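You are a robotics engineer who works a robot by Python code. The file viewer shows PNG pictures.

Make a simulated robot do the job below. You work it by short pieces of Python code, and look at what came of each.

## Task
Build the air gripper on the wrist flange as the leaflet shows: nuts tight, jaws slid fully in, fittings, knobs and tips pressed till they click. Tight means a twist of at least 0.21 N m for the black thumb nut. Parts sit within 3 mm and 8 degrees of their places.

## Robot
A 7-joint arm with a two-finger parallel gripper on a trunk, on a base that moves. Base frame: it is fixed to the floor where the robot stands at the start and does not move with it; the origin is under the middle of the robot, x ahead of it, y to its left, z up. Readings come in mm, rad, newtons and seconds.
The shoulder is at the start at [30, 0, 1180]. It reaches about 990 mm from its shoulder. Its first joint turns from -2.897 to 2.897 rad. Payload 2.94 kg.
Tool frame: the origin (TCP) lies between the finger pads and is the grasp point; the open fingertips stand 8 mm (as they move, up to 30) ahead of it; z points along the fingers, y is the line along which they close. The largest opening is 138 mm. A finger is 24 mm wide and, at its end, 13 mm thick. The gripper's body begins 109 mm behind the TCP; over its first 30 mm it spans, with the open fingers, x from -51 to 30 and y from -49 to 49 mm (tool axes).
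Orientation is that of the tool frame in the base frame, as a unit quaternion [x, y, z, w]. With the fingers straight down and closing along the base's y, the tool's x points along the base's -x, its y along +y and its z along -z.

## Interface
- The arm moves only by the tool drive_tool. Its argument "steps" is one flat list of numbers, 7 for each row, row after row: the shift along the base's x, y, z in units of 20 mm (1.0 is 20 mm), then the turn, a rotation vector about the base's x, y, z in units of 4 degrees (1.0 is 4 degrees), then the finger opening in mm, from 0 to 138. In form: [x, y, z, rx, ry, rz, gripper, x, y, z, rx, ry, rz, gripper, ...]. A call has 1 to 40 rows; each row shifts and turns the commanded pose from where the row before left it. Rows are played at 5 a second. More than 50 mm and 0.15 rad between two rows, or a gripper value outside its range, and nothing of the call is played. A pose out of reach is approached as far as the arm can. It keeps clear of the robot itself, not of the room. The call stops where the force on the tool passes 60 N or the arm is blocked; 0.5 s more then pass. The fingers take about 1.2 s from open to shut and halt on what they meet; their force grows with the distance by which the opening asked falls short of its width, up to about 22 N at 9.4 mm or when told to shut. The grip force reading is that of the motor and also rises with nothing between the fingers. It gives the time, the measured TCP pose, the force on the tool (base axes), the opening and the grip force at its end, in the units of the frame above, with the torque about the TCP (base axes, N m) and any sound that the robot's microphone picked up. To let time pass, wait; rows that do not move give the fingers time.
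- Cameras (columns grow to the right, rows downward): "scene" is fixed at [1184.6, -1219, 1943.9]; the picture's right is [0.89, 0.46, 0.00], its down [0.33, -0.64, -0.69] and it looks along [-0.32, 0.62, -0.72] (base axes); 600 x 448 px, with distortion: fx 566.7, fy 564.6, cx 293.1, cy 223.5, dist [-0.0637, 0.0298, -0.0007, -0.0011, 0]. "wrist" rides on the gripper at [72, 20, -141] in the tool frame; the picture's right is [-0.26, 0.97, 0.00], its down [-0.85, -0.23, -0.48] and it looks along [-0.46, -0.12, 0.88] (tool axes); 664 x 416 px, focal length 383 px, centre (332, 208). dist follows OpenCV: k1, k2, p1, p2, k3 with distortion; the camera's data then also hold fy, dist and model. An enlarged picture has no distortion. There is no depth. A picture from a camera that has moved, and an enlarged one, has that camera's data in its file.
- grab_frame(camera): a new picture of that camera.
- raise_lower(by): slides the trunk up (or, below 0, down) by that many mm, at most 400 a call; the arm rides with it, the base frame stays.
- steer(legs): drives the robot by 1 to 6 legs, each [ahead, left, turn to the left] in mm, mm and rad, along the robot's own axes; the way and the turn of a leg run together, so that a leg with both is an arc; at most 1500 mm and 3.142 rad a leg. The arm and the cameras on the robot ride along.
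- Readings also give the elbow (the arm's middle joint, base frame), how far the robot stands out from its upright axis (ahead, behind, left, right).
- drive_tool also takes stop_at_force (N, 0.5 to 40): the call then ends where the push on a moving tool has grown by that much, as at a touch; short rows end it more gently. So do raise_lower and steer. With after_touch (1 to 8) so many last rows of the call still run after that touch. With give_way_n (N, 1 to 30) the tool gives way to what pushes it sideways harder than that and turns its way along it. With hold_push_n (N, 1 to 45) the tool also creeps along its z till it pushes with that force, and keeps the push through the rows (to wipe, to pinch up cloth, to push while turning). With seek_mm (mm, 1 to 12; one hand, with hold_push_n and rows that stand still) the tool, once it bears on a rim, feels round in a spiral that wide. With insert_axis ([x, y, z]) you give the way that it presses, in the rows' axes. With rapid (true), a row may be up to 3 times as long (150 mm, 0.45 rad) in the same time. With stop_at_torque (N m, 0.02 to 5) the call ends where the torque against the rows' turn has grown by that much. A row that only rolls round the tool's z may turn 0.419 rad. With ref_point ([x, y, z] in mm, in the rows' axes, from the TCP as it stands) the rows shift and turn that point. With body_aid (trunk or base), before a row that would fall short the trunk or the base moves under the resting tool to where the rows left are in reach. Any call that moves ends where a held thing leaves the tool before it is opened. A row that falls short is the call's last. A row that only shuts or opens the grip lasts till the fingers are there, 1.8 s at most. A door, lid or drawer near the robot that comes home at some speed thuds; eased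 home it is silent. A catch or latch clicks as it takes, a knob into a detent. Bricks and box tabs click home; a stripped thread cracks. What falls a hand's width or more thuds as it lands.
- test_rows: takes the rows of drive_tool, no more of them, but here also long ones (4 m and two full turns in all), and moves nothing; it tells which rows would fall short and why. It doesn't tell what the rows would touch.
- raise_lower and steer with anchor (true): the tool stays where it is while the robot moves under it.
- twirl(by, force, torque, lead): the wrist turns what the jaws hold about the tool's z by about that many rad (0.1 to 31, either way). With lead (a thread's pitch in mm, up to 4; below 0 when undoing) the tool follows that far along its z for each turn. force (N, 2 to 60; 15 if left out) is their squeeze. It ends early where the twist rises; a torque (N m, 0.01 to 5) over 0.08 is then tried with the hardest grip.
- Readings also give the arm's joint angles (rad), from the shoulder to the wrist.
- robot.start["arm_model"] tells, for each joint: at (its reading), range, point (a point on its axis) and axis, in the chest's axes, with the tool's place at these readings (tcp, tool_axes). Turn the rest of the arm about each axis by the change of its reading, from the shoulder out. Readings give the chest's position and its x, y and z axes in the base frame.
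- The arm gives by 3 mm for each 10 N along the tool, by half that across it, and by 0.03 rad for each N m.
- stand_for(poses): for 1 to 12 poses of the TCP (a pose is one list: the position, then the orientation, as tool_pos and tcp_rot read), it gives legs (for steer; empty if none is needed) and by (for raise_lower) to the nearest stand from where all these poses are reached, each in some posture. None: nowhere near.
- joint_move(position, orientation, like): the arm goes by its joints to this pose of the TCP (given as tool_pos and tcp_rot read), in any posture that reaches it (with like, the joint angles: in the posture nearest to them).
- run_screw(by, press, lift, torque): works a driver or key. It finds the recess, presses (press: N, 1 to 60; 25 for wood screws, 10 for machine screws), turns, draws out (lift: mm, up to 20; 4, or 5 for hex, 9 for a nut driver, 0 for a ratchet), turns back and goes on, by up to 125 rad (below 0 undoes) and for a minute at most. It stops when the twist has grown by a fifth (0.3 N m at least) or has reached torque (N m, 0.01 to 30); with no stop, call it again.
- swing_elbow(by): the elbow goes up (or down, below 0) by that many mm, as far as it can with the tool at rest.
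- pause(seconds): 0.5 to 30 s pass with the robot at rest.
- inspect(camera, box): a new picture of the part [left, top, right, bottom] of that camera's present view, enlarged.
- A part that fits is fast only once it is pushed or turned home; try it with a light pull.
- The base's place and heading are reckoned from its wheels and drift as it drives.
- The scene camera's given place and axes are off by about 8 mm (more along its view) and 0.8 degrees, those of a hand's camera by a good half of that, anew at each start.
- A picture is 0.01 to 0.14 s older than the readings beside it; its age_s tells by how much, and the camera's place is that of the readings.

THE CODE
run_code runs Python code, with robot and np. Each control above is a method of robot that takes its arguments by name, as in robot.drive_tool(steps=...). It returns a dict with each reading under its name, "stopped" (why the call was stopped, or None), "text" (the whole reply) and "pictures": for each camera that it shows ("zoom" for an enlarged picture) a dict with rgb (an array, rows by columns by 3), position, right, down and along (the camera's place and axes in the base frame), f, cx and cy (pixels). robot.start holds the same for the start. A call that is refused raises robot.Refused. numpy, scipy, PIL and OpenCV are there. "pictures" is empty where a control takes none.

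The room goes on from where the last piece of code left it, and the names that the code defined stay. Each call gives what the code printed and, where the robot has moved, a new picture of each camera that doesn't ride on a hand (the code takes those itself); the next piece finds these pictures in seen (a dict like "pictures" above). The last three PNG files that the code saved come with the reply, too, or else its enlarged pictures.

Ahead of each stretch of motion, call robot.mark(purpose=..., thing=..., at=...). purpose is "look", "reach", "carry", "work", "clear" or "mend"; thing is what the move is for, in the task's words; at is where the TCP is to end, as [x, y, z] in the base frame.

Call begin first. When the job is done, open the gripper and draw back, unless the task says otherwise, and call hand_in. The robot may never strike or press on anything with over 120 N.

Request:
begin()

```text
The code runs in /workdir/runs/start0.
time_s: 0.0
tool_pos: [166.3, -312.2, 1161.3]
tcp_rot: [0.0, 1.0, 0.0, 0.0]
wrist_force: [-0.6, 0.1, 0.1]
moment: [-0.03, -0.01, 0.02]
opening: 138.0
gripper_force: 0.0
joint angles: [-0.403, -0.457, -1.248, 2.058, -0.454, 1.271, -0.667]
elbow: [-97.9, -87.7, 1505.9]
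trunk travel left (down, up): [-400.0, 54.0]
robot x, y, heading: [0.6, 2.9, 0.002]
stands out: [283.0, 283.0, 283.0, 406.0]
chest position: [1.0, -0.4, 1179.9]
chest axes: [[1.0, 0.0, 0.0], [0.0, 1.0, 0.0], [0.0, 0.0, 1.0]]
at 0 s; pictures: scene
```

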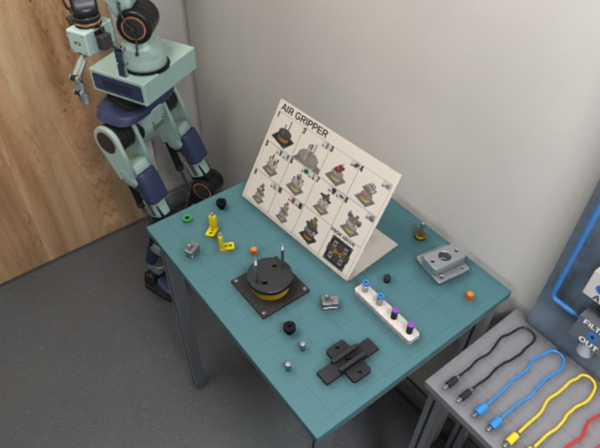

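```python
import json
print({k:v for k,v in robot.start.items() if k not in ('pictures',)})
from PIL import Image
def save(p,name,scale=1):
    im=Image.fromarray(p['rgb'] if isinstance(p,dict) else p)
    if scale!=1: im=im.resize((int(im.width*scale),int(im.height*scale)),Image.LANCZOS)
    im.save(name)
r=robot.inspect(camera='scene',box=[235,90,410,290])
z=r['pictures']['zoom']; print(z['rgb'].shape,{k:v for k,v in z.items() if k!='rgb'})
save(z,'leaf.png')
r=robot.inspect(camera='scene',box=[160,180,340,330]); save(r['pictures']['zoom'],'a.png')
r=robot.inspect(camera='scene',box=[270,210,500,400]); save(r['pictures']['zoom'],'b.png')
```

```text
{'stopped': None, 'text': 'time_s: 0.0\ntool_pos: [166.3, -312.2, 1161.3]\ntcp_rot: [0.0, 1.0, 0.0, 0.0]\nwrist_force: [-0.6, 0.1, 0.1]\nmoment: [-0.03, -0.01, 0.02]\nopening: 138.0\ngripper_force: 0.0\njoint angles: [-0.403, -0.457, -1.248, 2.058, -0.454, 1.271, -0.667]\nelbow: [-97.9, -87.7, 1505.9]\ntrunk travel left (down, up): [-400.0, 54.0]\nrobot x, y, heading: [0.6, 2.9, 0.002]\nstands out: [283.0, 283.0, 283.0, 406.0]\nchest position: [1.0, -0.4, 1179.9]\nchest axes: [[1.0, 0.0, 0.0], [0.0, 1.0, 0.0], [0.0, 0.0, 1.0]]', 'time_s': 0.0, 'tool_pos': [166.3, -312.2, 1161.3], 'tcp_rot': [0.0, 1.0, 0.0, 0.0], 'wrist_force': [-0.6, 0.1, 0.1], 'moment': [-0.03, -0.01, 0.02], 'opening': 138.0, 'gripper_force': 0.0, 'joint angles': [-0.403, -0.457, -1.248, 2.058, -0.454, 1.271, -0.667], 'elbow': [-97.9, -87.7, 1505.9], 'trunk travel left (down, up)': [-400.0, 54.0], 'robot x, y, heading': [0.6, 2.9, 0.002], 'stands out': [283.0, 283.0, 283.0, 406.0], 'chest position': [1.0, -0.4, 1179.9], 'chest axes': [[1.0, 0.0, 0.0], [0.0, 1.0, 0.0], [0.0, 0.0, 1.0]], 'arm_model': {'at': [-0.40265, -0.45745, -1.24756, 2.05809, -0.45379,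 1.27025, -0.66741], 'range': [[-2.86234, 2.86234], [-1.46608, 2.05949], [-2.56563, 2.56563], [0.03491, 2.56563], [-2.86234, 2.86234], [-2.00713, 2.00713], [-3.00197, 3.00197]], 'point': [[30.0, 0.0, -140.0], [30.0, 0.0, 0.0], [-13.9, -18.7, 96.9], [-94.6, -88.3, 327.8], [-12.7, -171.9, 324.0], [165.8, -312.6, 253.5], [165.8, -312.6, 183.5]], 'axis': [[0.0, 0.0, -1.0], [-0.3918, 0.92, 0.0], [-0.4064, -0.1731, 0.8972], [0.6582, 0.6256, 0.4188], [0.7503, -0.5911, -0.2961], [0.6189, 0.7855, 0.0001], [0.0, 0.0001, -1.0]], 'slides': [False, False, False, False, False, False, False], 'tcp': [165.9, -312.6, -18.5], 'tool_axes': [[-1.0, 0.0, 0.0], [0.0, 1.0, 0.0001], [0.0, 0.0001, -1.0]]}}
(447, 600, 3) {'position': array([ 1184.6, -1219. ,  1943.9]), 'right': array([0.8867, 0.4623, 0.    ]), 'down': array([ 0.3324, -0.6376, -0.6949]), 'along': array([-0.3213,  0.6162, -0.7191]), 'f': 1254.7, 'cx': 234.2, 'cy': 298.3, 'age_s': 0.032}
at 0 s; pictures: leaf.png, a.png, b.png
```

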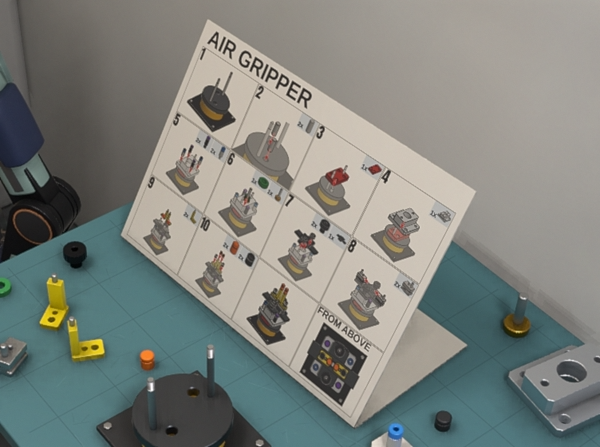

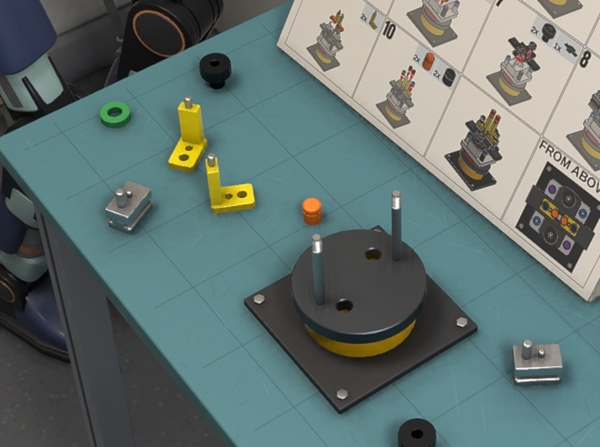

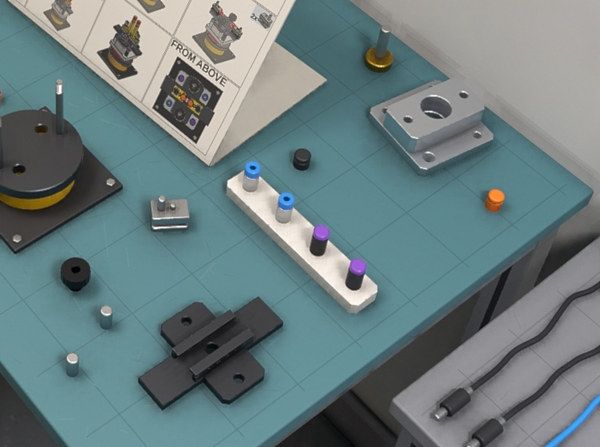

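```python
def zoom(cam,box,name,scale=1):
    r=robot.inspect(camera=cam,box=box)
    z=r['pictures']['zoom']; save(z,name,scale); return z
z1=zoom('scene',[262,108,342,178],'l1.png',2)
z2=zoom('scene',[315,150,395,220],'l2.png',2)
z3=zoom('scene',[245,145,325,215],'l3.png',2)
print(z1['rgb'].shape)
```

```text
(447, 600, 3)
at 0 s; pictures: l1.png, l2.png, l3.png
```

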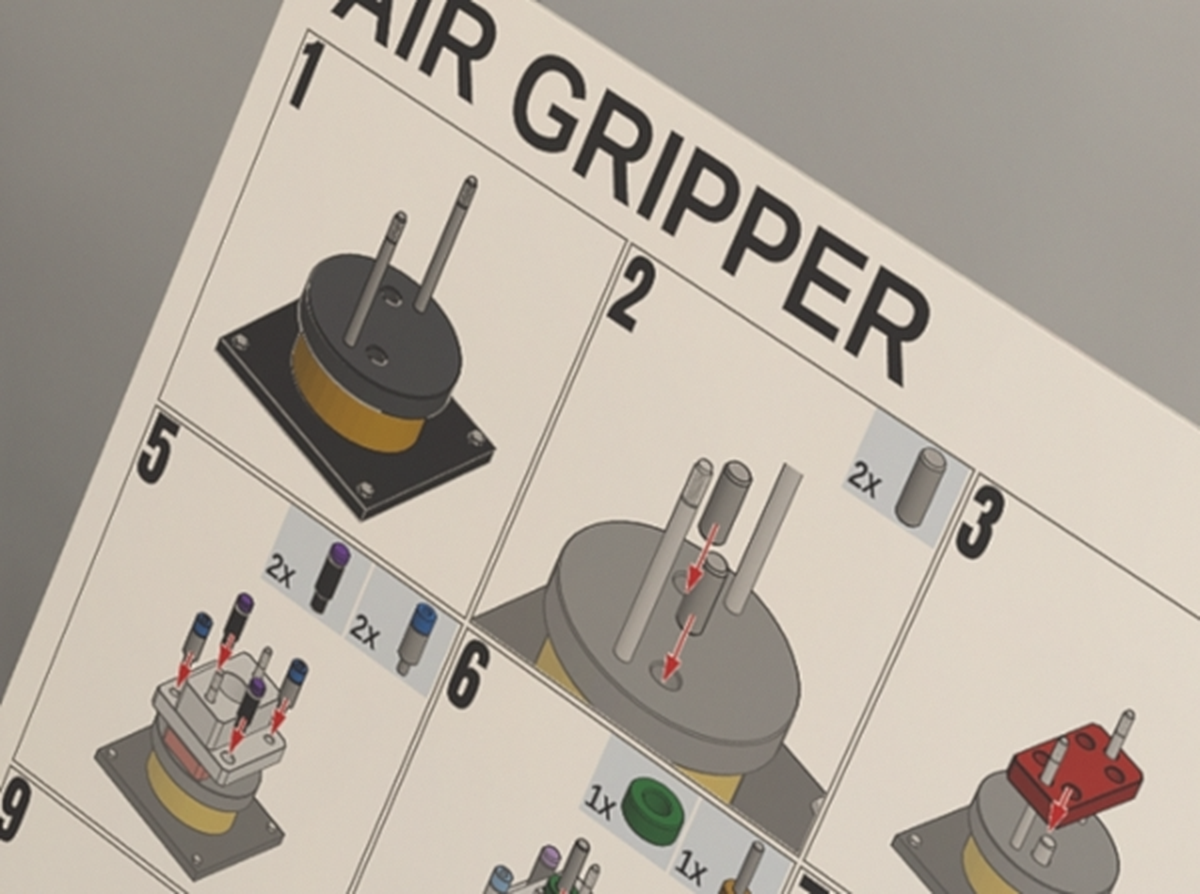

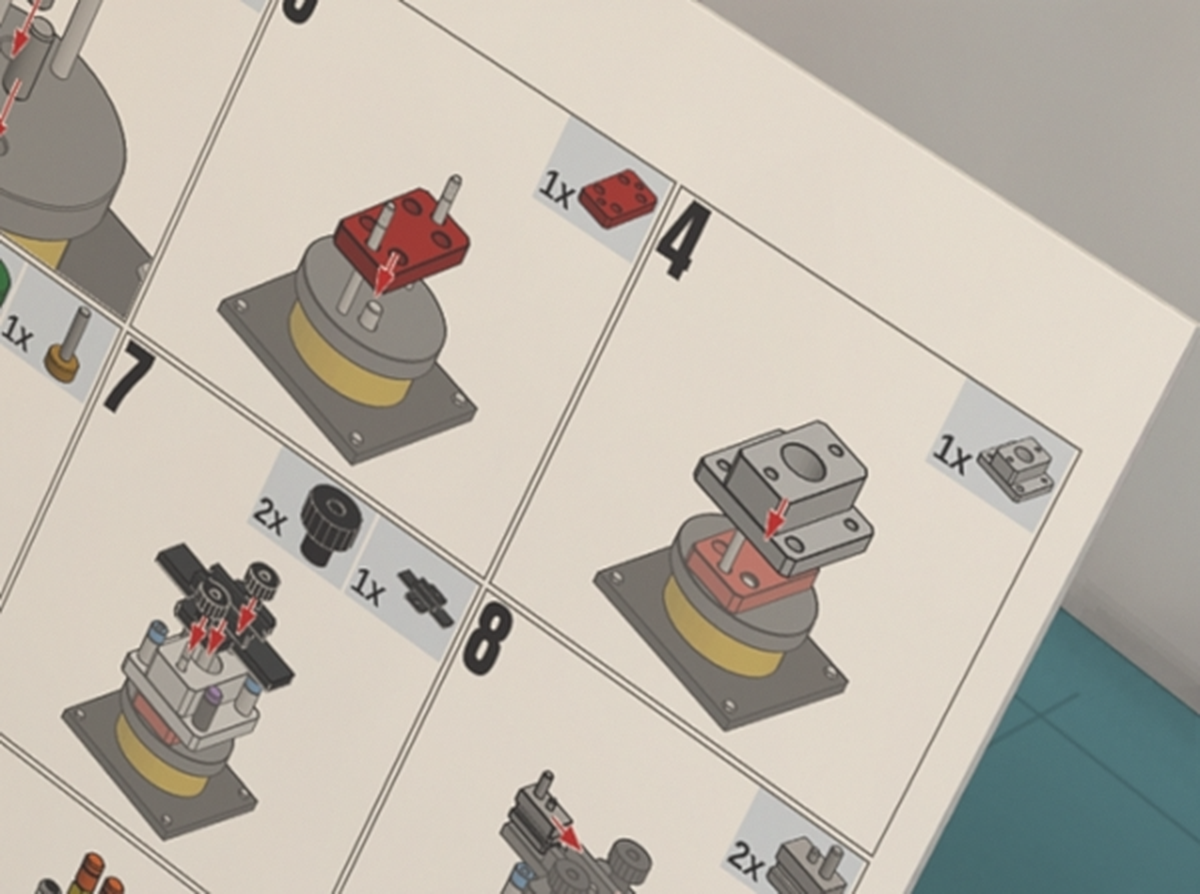

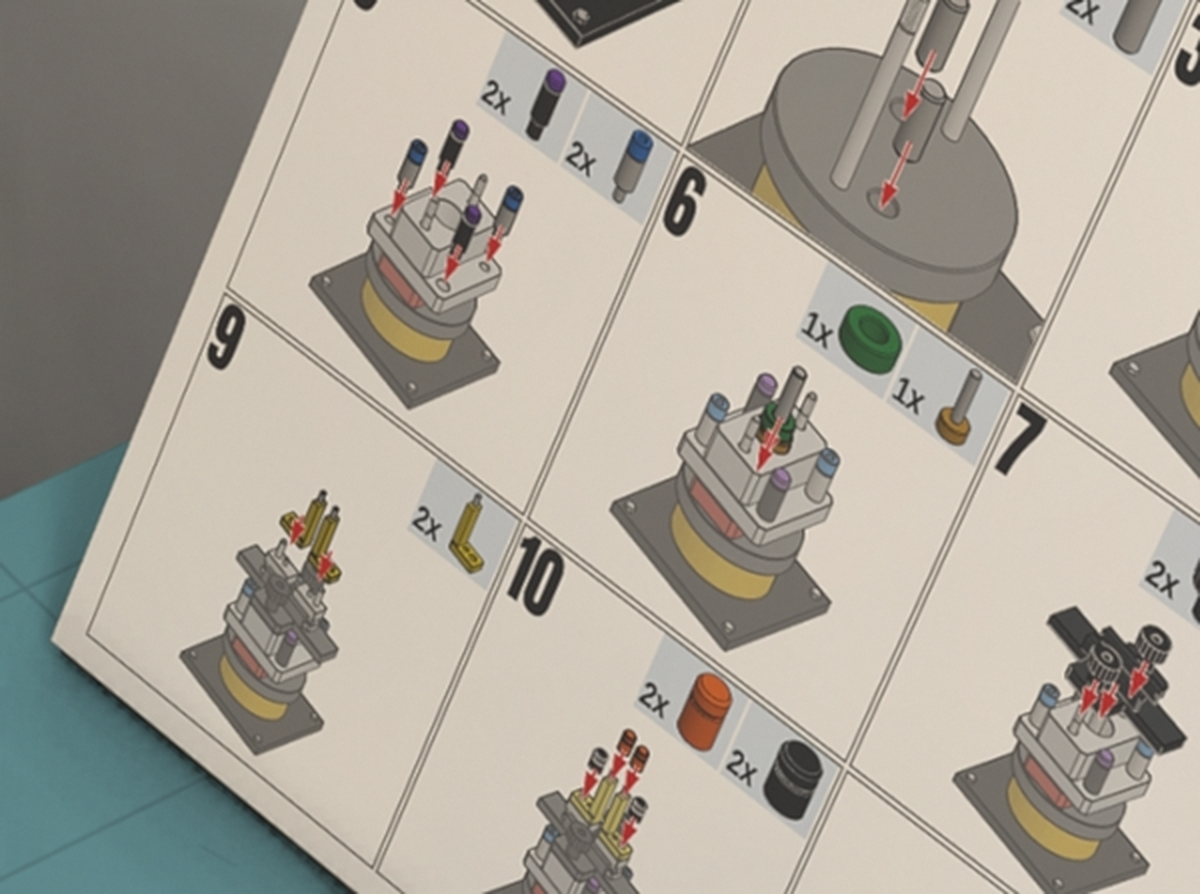

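```python
z1=zoom('scene',[325,195,385,245],'l1.png',2)
z2=zoom('scene',[310,228,370,280],'l2.png',2)
z3=zoom('scene',[268,190,335,250],'l3.png',2)
```

```text
at 0 s; pictures: l1.png, l2.png, l3.png
```

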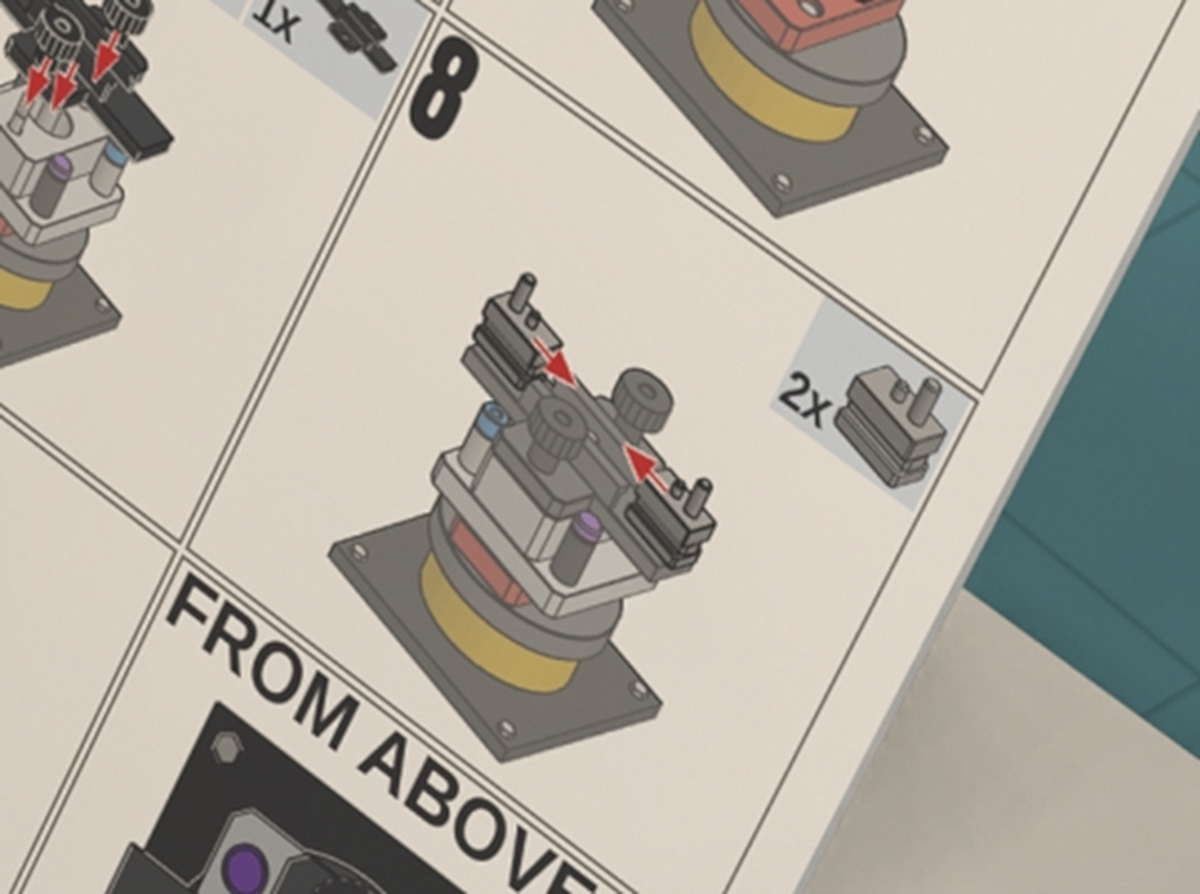

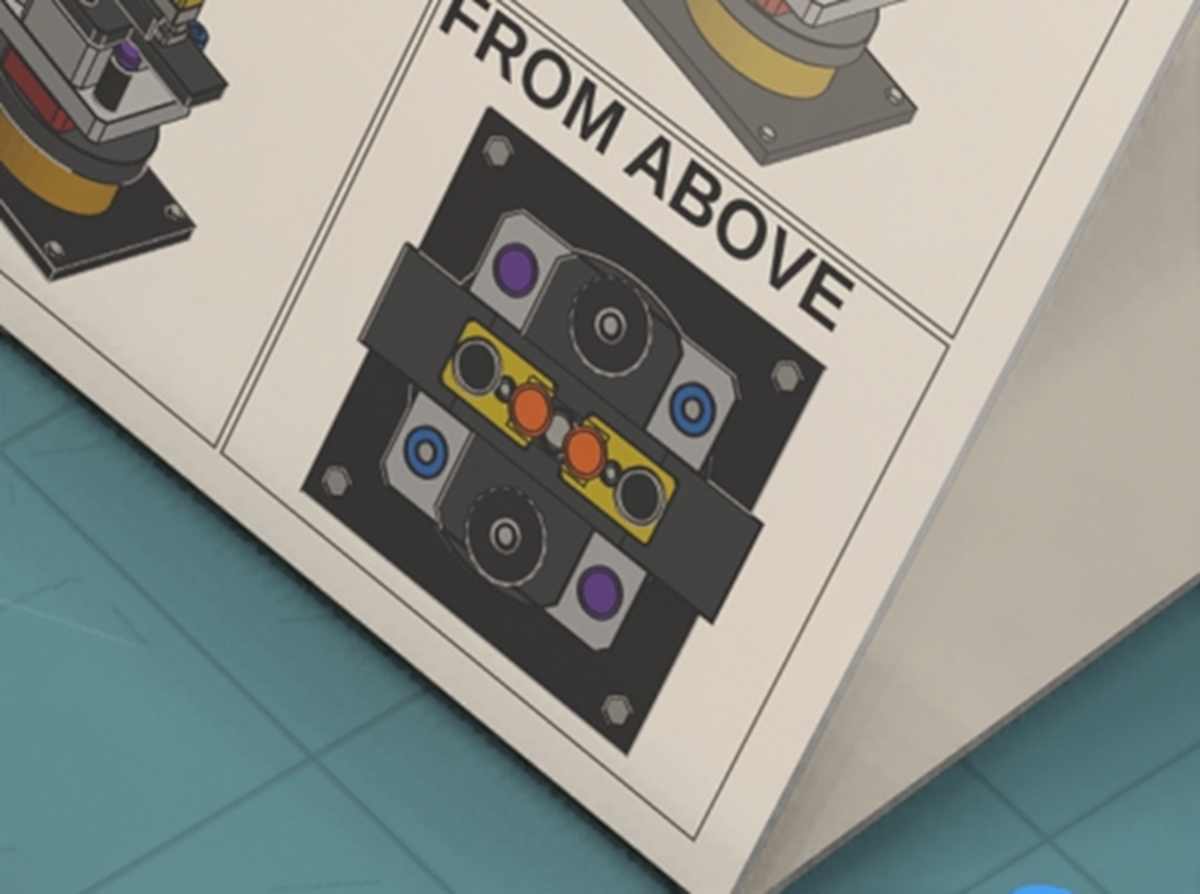

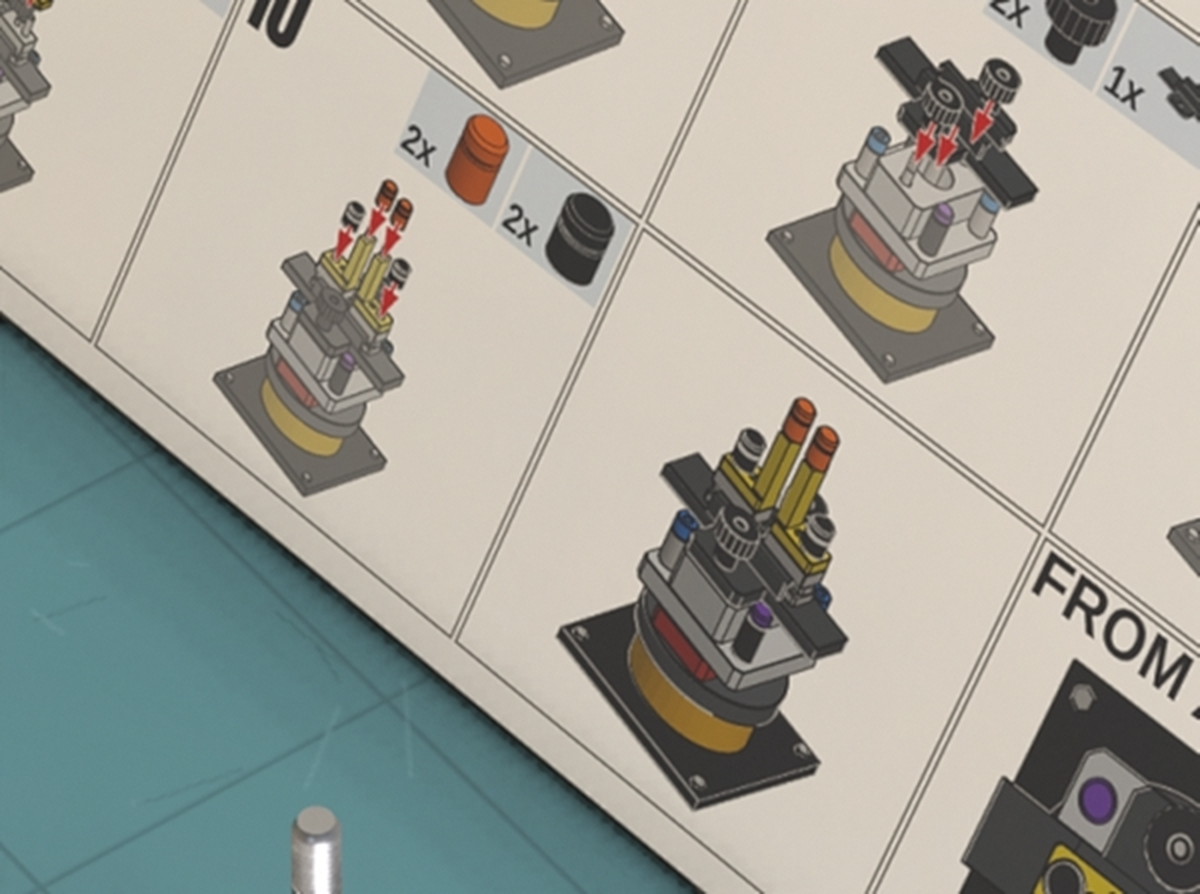

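```python
import cv2
from scipy.spatial.transform import Rotation as Rot
r=robot.grab_frame(camera='wrist'); w=r['pictures']['wrist']; print({k:v for k,v in w.items() if k!='rgb'}); save(w,'w.png',2)
r=robot.grab_frame(camera='scene'); s0=r['pictures']['scene']; print({k:v for k,v in s0.items() if k!='rgb'}); save(s0,'s.png',2.5)
def ray(p,u,v):
    if 'dist' in p and p['dist'] is not None:
        K=np.array([[p['f'],0,p['cx']],[0,p.get('fy',p['f']),p['cy']],[0,0,1.]])
        x,y=cv2.undistortPoints(np.array([[[u,v]]],float),K,np.array(p['dist'],float))[0,0]
    else:
        x,y=(u-p['cx'])/p['f'],(v-p['cy'])/p['f']
    d=np.array(p['right'])*x+np.array(p['down'])*y+np.array(p['along'])
    return np.array(p['position'],float),d/np.linalg.norm(d)
def onz(p,u,v,z):
    o,d=ray(p,u,v); return o+d*(z-o[2])/d[2]
for zt in (700,750,800,850):
    print(zt,[onz(s0,u,v,zt).round() for u,v in [(148,228),(316,437),(511,292),(270,285)]])
```

```text
{'position': array([  94.6, -292.9, 1303.6]), 'right': array([ 0.2618,  0.9651, -0.0013]), 'down': array([ 0.8493, -0.2297,  0.4754]), 'along': array([ 0.4585, -0.1256, -0.8798]), 'f': 382.9, 'cx': 332.0, 'cy': 208.0, 'age_s': 0.05}
{'position': array([ 1184.6, -1219. ,  1943.9]), 'right': array([0.8867, 0.4623, 0.    ]), 'down': array([ 0.3324, -0.6376, -0.6949]), 'along': array([-0.3213,  0.6162, -0.7191]), 'f': 566.7, 'cx': 293.1, 'cy': 223.5, 'fy': 564.6, 'dist': array([-0.0637,  0.0298, -0.0007, -0.0011,  0.    ]), 'model': 'radial', 'age_s': 0.032}
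700 [array([ 247., -374.,  700.]), array([ 985., -724.,  700.]), array([1284., -109.,  700.]), array([ 682., -393.,  700.])]
750 [array([ 284., -408.,  750.]), array([ 993., -744.,  750.]), array([1280., -154.,  750.]), array([ 702., -426.,  750.])]
800 [array([ 322., -442.,  800.]), array([1001., -764.,  800.]), array([1276., -198.,  800.]), array([ 722., -459.,  800.])]
850 [array([ 360., -476.,  850.]), array([1009., -784.,  850.]), array([1272., -243.,  850.]), array([ 743., -493.,  850.])]
at 0 s; pictures: w.png, s.png
```

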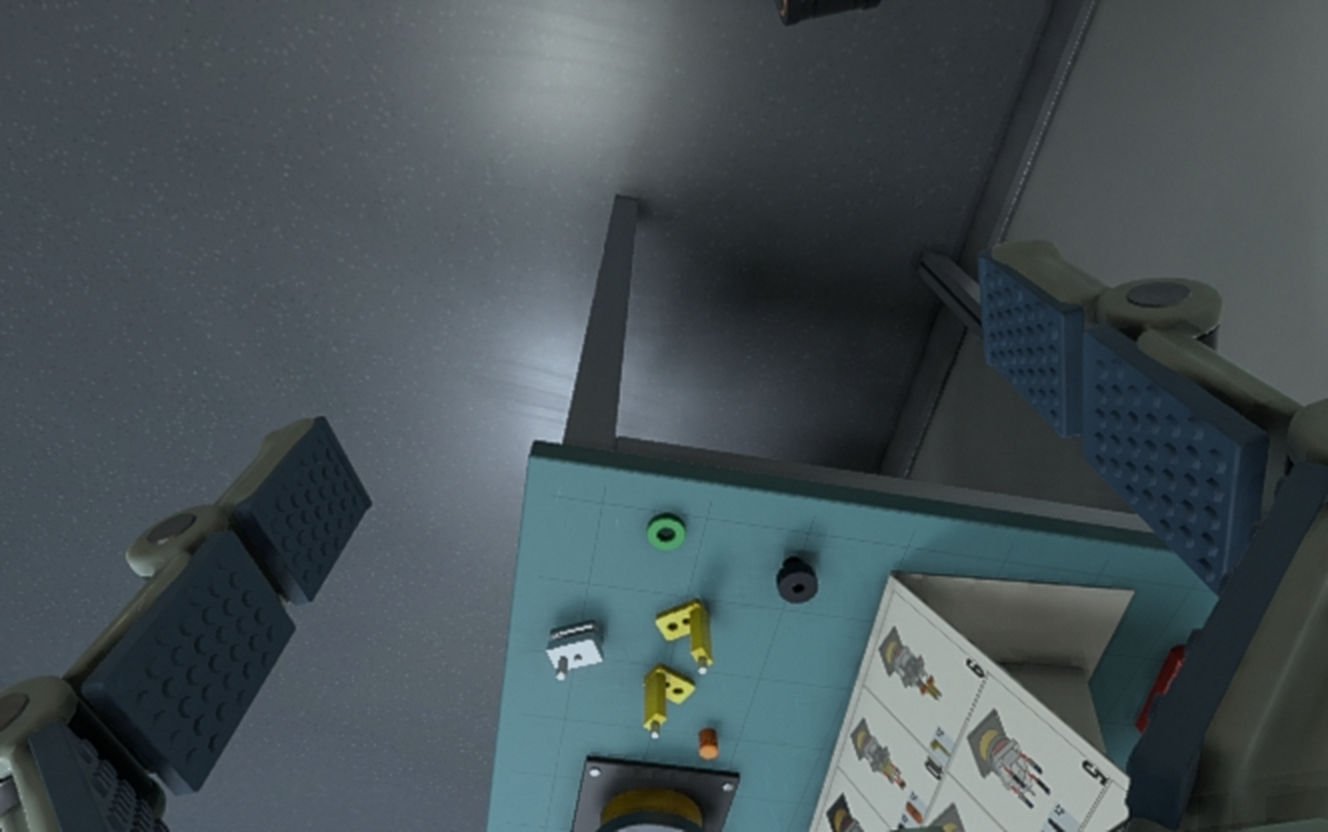

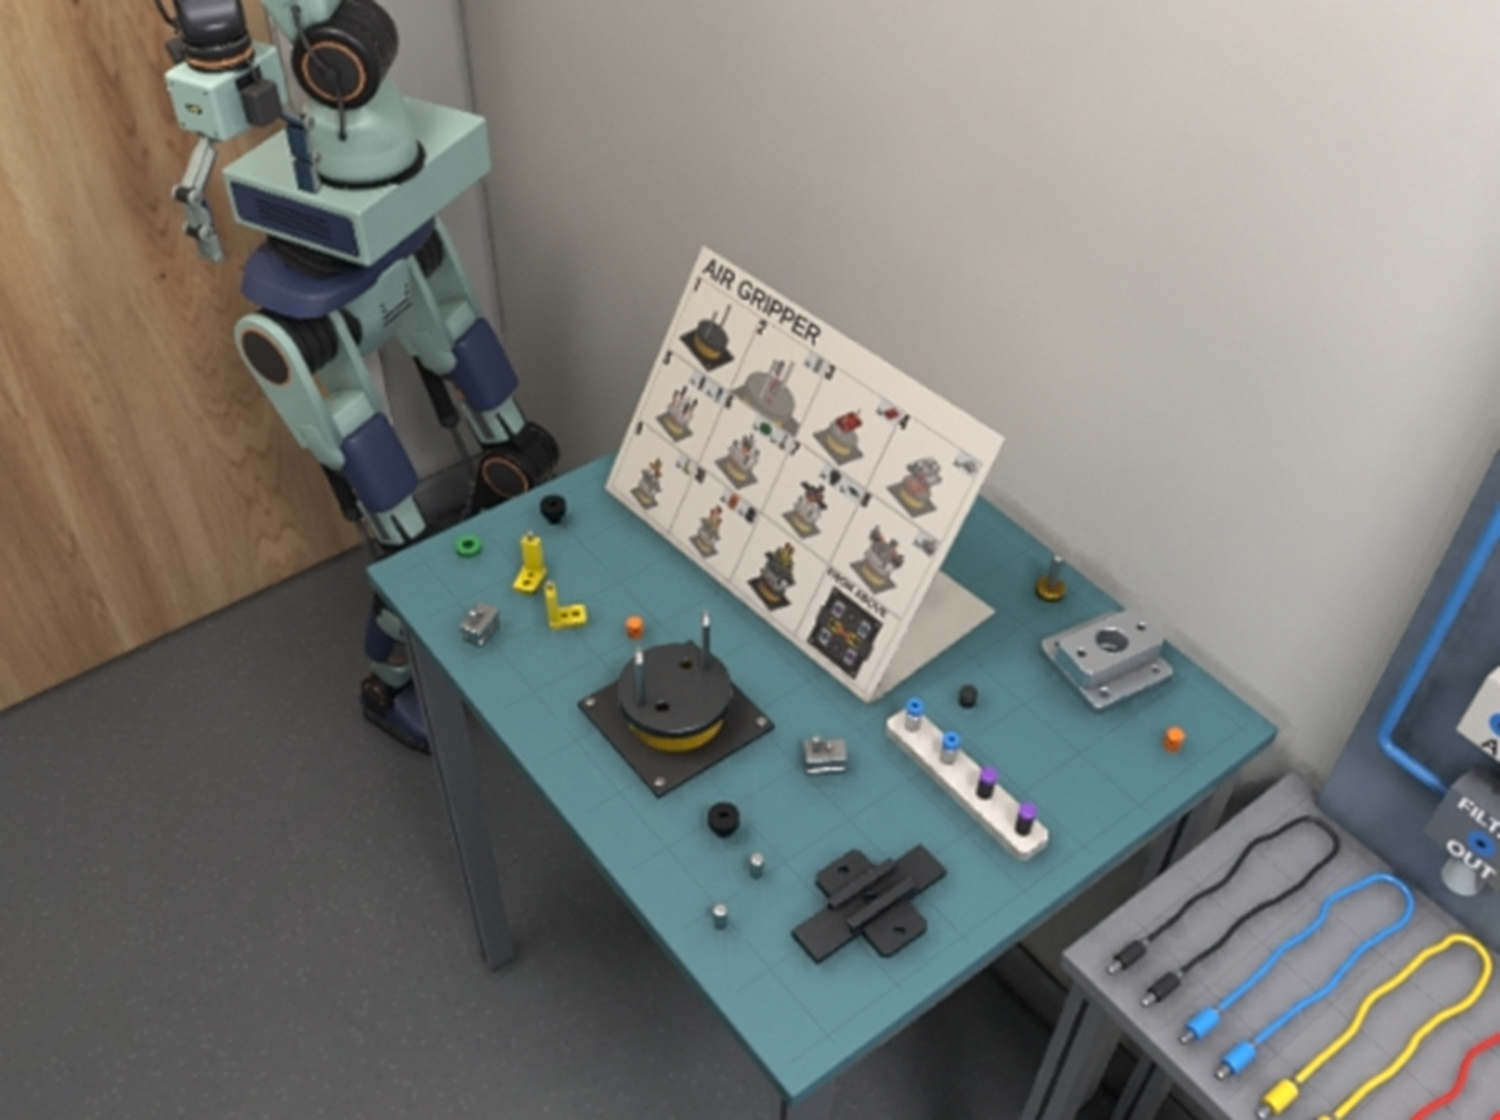

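```python
def tri(obs):
    A=np.zeros((3,3));b=np.zeros(3)
    rs=[ray(p,u,v) for p,u,v in obs]
    for o,d in rs:
        M=np.eye(3)-np.outer(d,d);A+=M;b+=M@o
    X=np.linalg.solve(A,b)
    return X,[round(float(np.linalg.norm(np.cross(X-o,d))),1) for o,d in rs]
def proj(p,X):
    X=np.array(X,float)-np.array(p['position'])
    x,y,zz=X@np.array(p['right']),X@np.array(p['down']),X@np.array(p['along'])
    x/=zz;y/=zz
    if p.get('dist') is not None:
        k1,k2,p1,p2,k3=p['dist'];r2=x*x+y*y;f=1+k1*r2+k2*r2**2+k3*r2**3
        x,y=x*f+2*p1*x*y+p2*(r2+2*x*x),y*f+p1*(r2+2*y*y)+2*p2*x*y
    return np.array([p['cx']+p['f']*x,p['cy']+p.get('fy',p['f'])*y])
w0=w
print('ring',tri([(w0,333,266),(s0,187.5,218)]))
print('corner',tri([(w0,265.5,228),(s0,147,228)]))
print('leaflet corner',tri([(w0,445,287),(s0,242.5,195)]))
print('bolt',tri([(w0,297.5,386),(s0,236,281)]))
print('tip',tri([(w0,354.5,375),(s0,254,248.5)]))
zw=zoom('wrist',[520,280,664,416],'w1.png',1.5)
zw2=zoom('wrist',[255,240,425,416],'w2.png',2)
```

```text
ring (array([ 427.93281604, -385.95521311,  841.90857611]), [3.7, 3.7])
corner (array([ 345.32792319, -463.05366849,  832.14610493]), [2.4, 2.4])
leaflet corner (array([ 511.55713142, -231.68223579,  839.61127439]), [6.0, 6.0])
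bolt (array([ 663.86207412, -515.91408409,  849.04091413]), [3.9, 3.9])
tip (array([ 652.34153441, -408.2051777 ,  856.35457484]), [4.0, 4.0])
at 0 s; pictures: w1.png, w2.png
```

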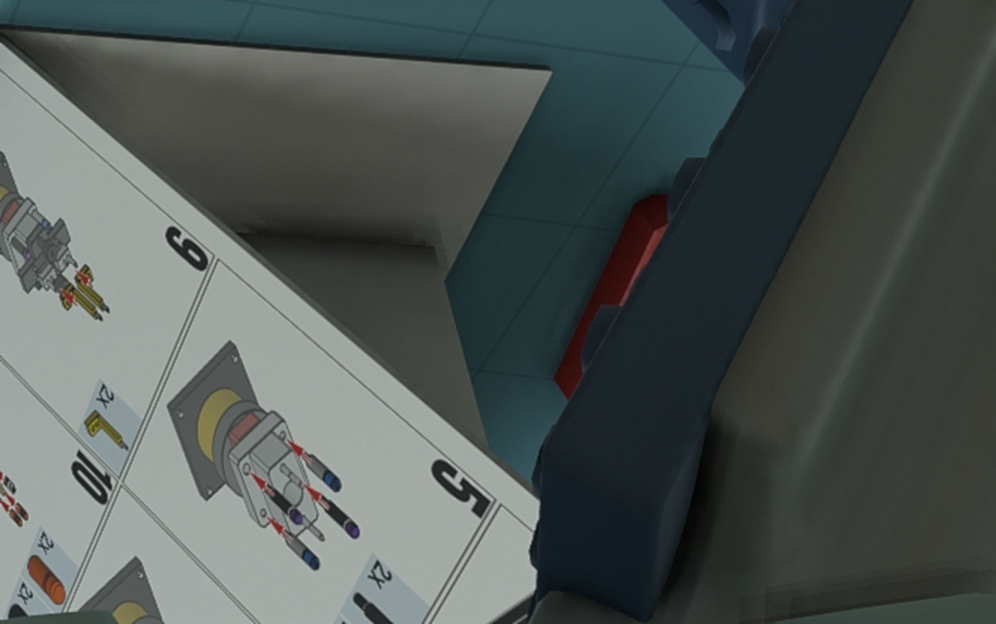

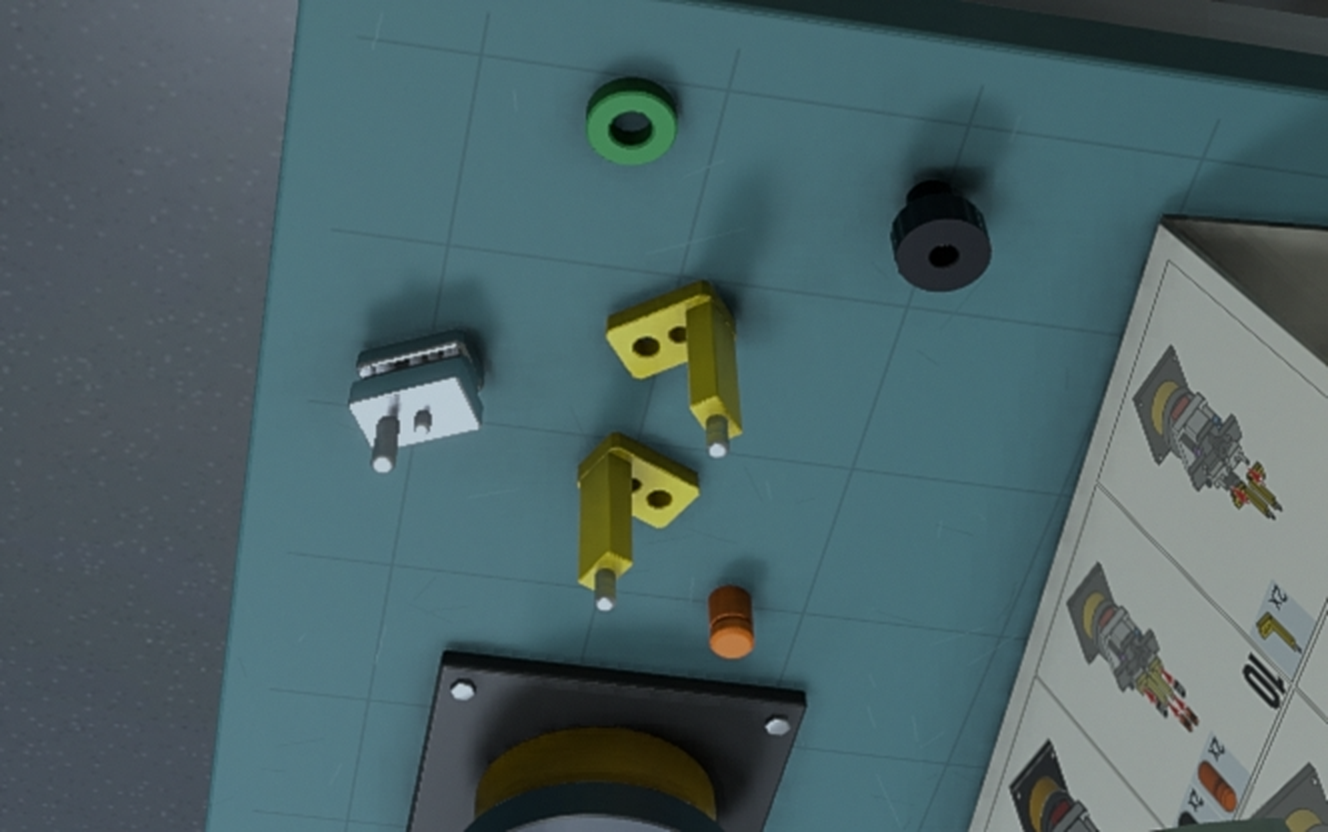

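```python
ZT=835
pts={'cornerFL':(147,228,0),'cornerFR':(316.5,436,0),'cornerBR':(511,292,0),'flangeC':(270,273,45),'ring':(187.5,218,8),'nutA':(221.3,200.5,28),'nutB':(289.5,325,28),
'fingA':(212,231,5),'fingB':(227,245,5),'jawA':(192,247,20),'jawB':(330,299,20),'tipA':(254,248.5,18),'tipB':(470,293,18),'knobA':(387,276,16),'dowA':(302.7,343.5,22),'dowB':(288,364,22),
'cover':(347.5,360,10),'body':(444,256,35),'piston':(420,235,8),'f1':(365.5,283,40),'f2':(380,296,40),'f3':(395.5,310,40),'f4':(411,324,40),'leafBL':(242.5,195,0),'leafBR':(347.5,280,0),'leafFoot':(398,244,0)}
P0={k:onz(s0,u,v,ZT+h) for k,(u,v,h) in pts.items()}
ex=P0['cornerFR']-P0['cornerFL'];print(np.degrees(np.arctan2(ex[1],ex[0])),np.linalg.norm(ex));ex/=np.linalg.norm(ex);ey=np.cross([0,0,1],ex)
for k,X in P0.items(): print(k,X.round(),' table:',np.array([(X-P0['cornerFL'])@ex,(X-P0['cornerFL'])@ey]).round())
red=onz(w0,590,335,845);print('red',red.round(),(red-P0['cornerFL'])@ex,(red-P0['cornerFL'])@ey)
print('leaf top L',tri([(w0,565,391),(s0,281,99)]))
print(robot.stand_for(poses=[[*P0[k][:2],ZT+10,0,1,0,0] for k in ['ring','dowB','cover','tipB','body','piston','flangeC']]))
```

```text
-25.040148160551134 728.9364038763748
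cornerFL [ 346. -467.  835.]  table: [0. 0.]
cornerFR [1007. -775.  835.]  table: [729.   0.]
cornerBR [1273. -230.  835.]  table: [740. 607.]
flangeC [ 737. -481.  880.]  table: [360. 153.]
ring [ 427. -390.  843.]  table: [ 41. 104.]
nutA [ 485. -306.  863.]  table: [ 57. 205.]
nutB [ 843. -581.  863.]  table: [498. 107.]
fingA [ 512. -398.  840.]  table: [121. 132.]
fingB [ 574. -423.  840.]  table: [188. 137.]
jawA [ 506. -481.  855.]  table: [151.  55.]
jawB [ 891. -467.  855.]  table: [494. 231.]
tipA [ 650. -410.  853.]  table: [251. 180.]
tipB [1183. -294.  853.]  table: [686. 511.]
knobA [ 985. -336.  851.]  table: [524. 389.]
dowA [ 890. -607.  857.]  table: [552. 103.]
dowB [ 885. -668.  857.]  table: [573.  46.]
cover [ 993. -593.  845.]  table: [639. 160.]
body [1093. -225.  870.]  table: [574. 536.]
piston [1012. -158.  843.]  table: [472. 562.]
f1 [ 952. -399.  875.]  table: [520. 318.]
f2 [ 997. -419.  875.]  table: [569. 319.]
f3 [1043. -440.  875.]  table: [620. 319.]
f4 [1088. -460.  875.]  table: [669. 320.]
leafBL [ 508. -235.  835.]  table: [ 49. 279.]
leafBR [ 900. -380.  835.]  table: [465. 313.]
leafFoot [ 969. -208.  835.]  table: [455. 498.]
red [676.  -8. 845.] 104.82481759582464 555.058676154584
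leaf top L (array([ 545.79333167, -112.12886392, 1053.1344927 ]), [43.8, 43.8])
{'stopped': None, 'text': 'legs: [[675.0, -675.0, 0.0], [0.0, 0.0, 0.524]]\nby: -300.0', 'legs': [[675.0, -675.0, 0.0], [0.0, 0.0, 0.524]], 'by': -300.0, 'pictures': {}}
at 0 s; pictures: scene
```

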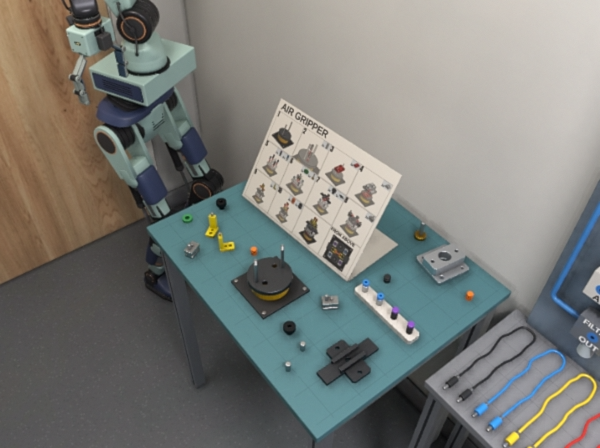

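```python
zr=zoom('scene',[40,20,300,310],'r1.png',2)
zr2=zoom('scene',[380,220,600,448],'r2.png',2)
zr3=zoom('scene',[45,5,150,115],'r3.png',2)
```

```text
at 0 s; pictures: r1.png, r2.png, r3.png
```

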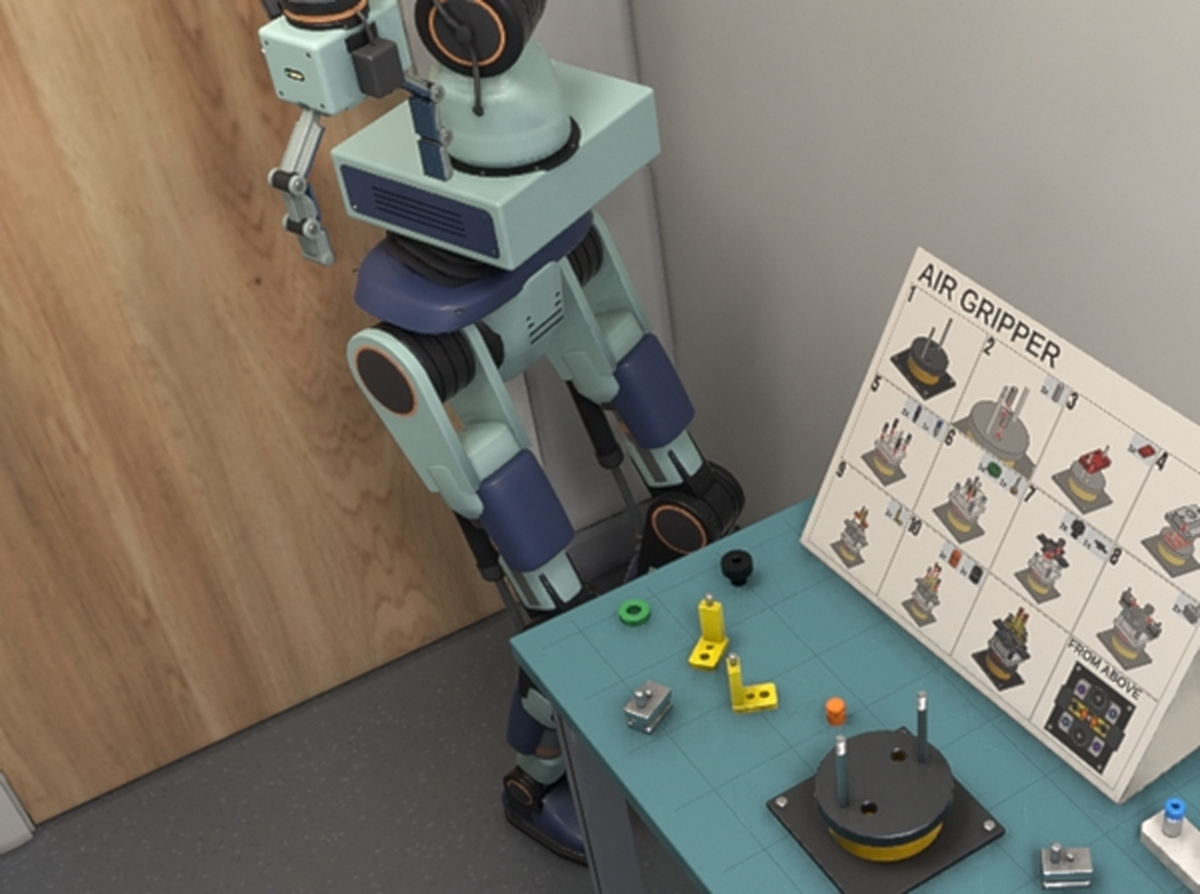

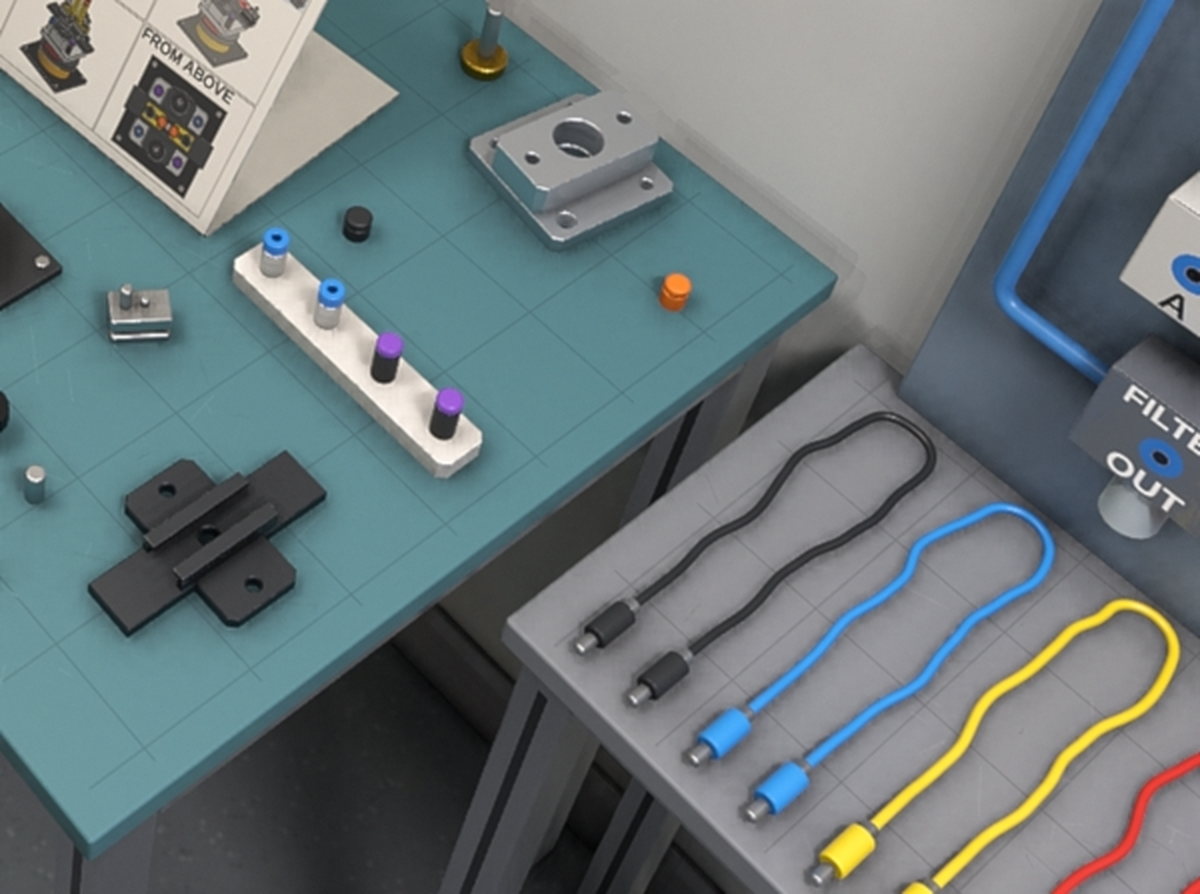

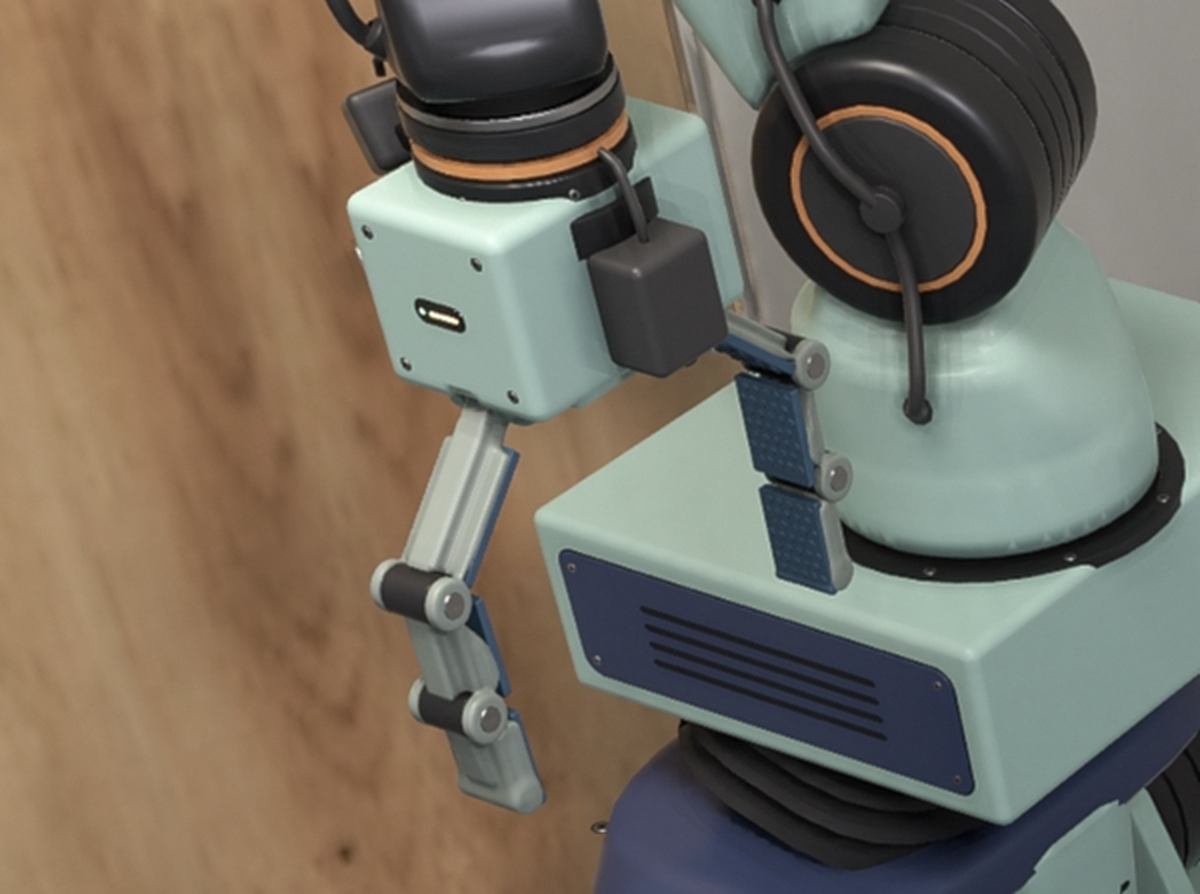

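```python
zf=zoom('scene',[222,240,322,322],'r1.png',2)
zc=zoom('scene',[280,318,385,392],'r2.png',2)
zb=zoom('scene',[395,212,495,304],'r3.png',2)
```

```text
at 0 s; pictures: r1.png, r2.png, r3.png
```

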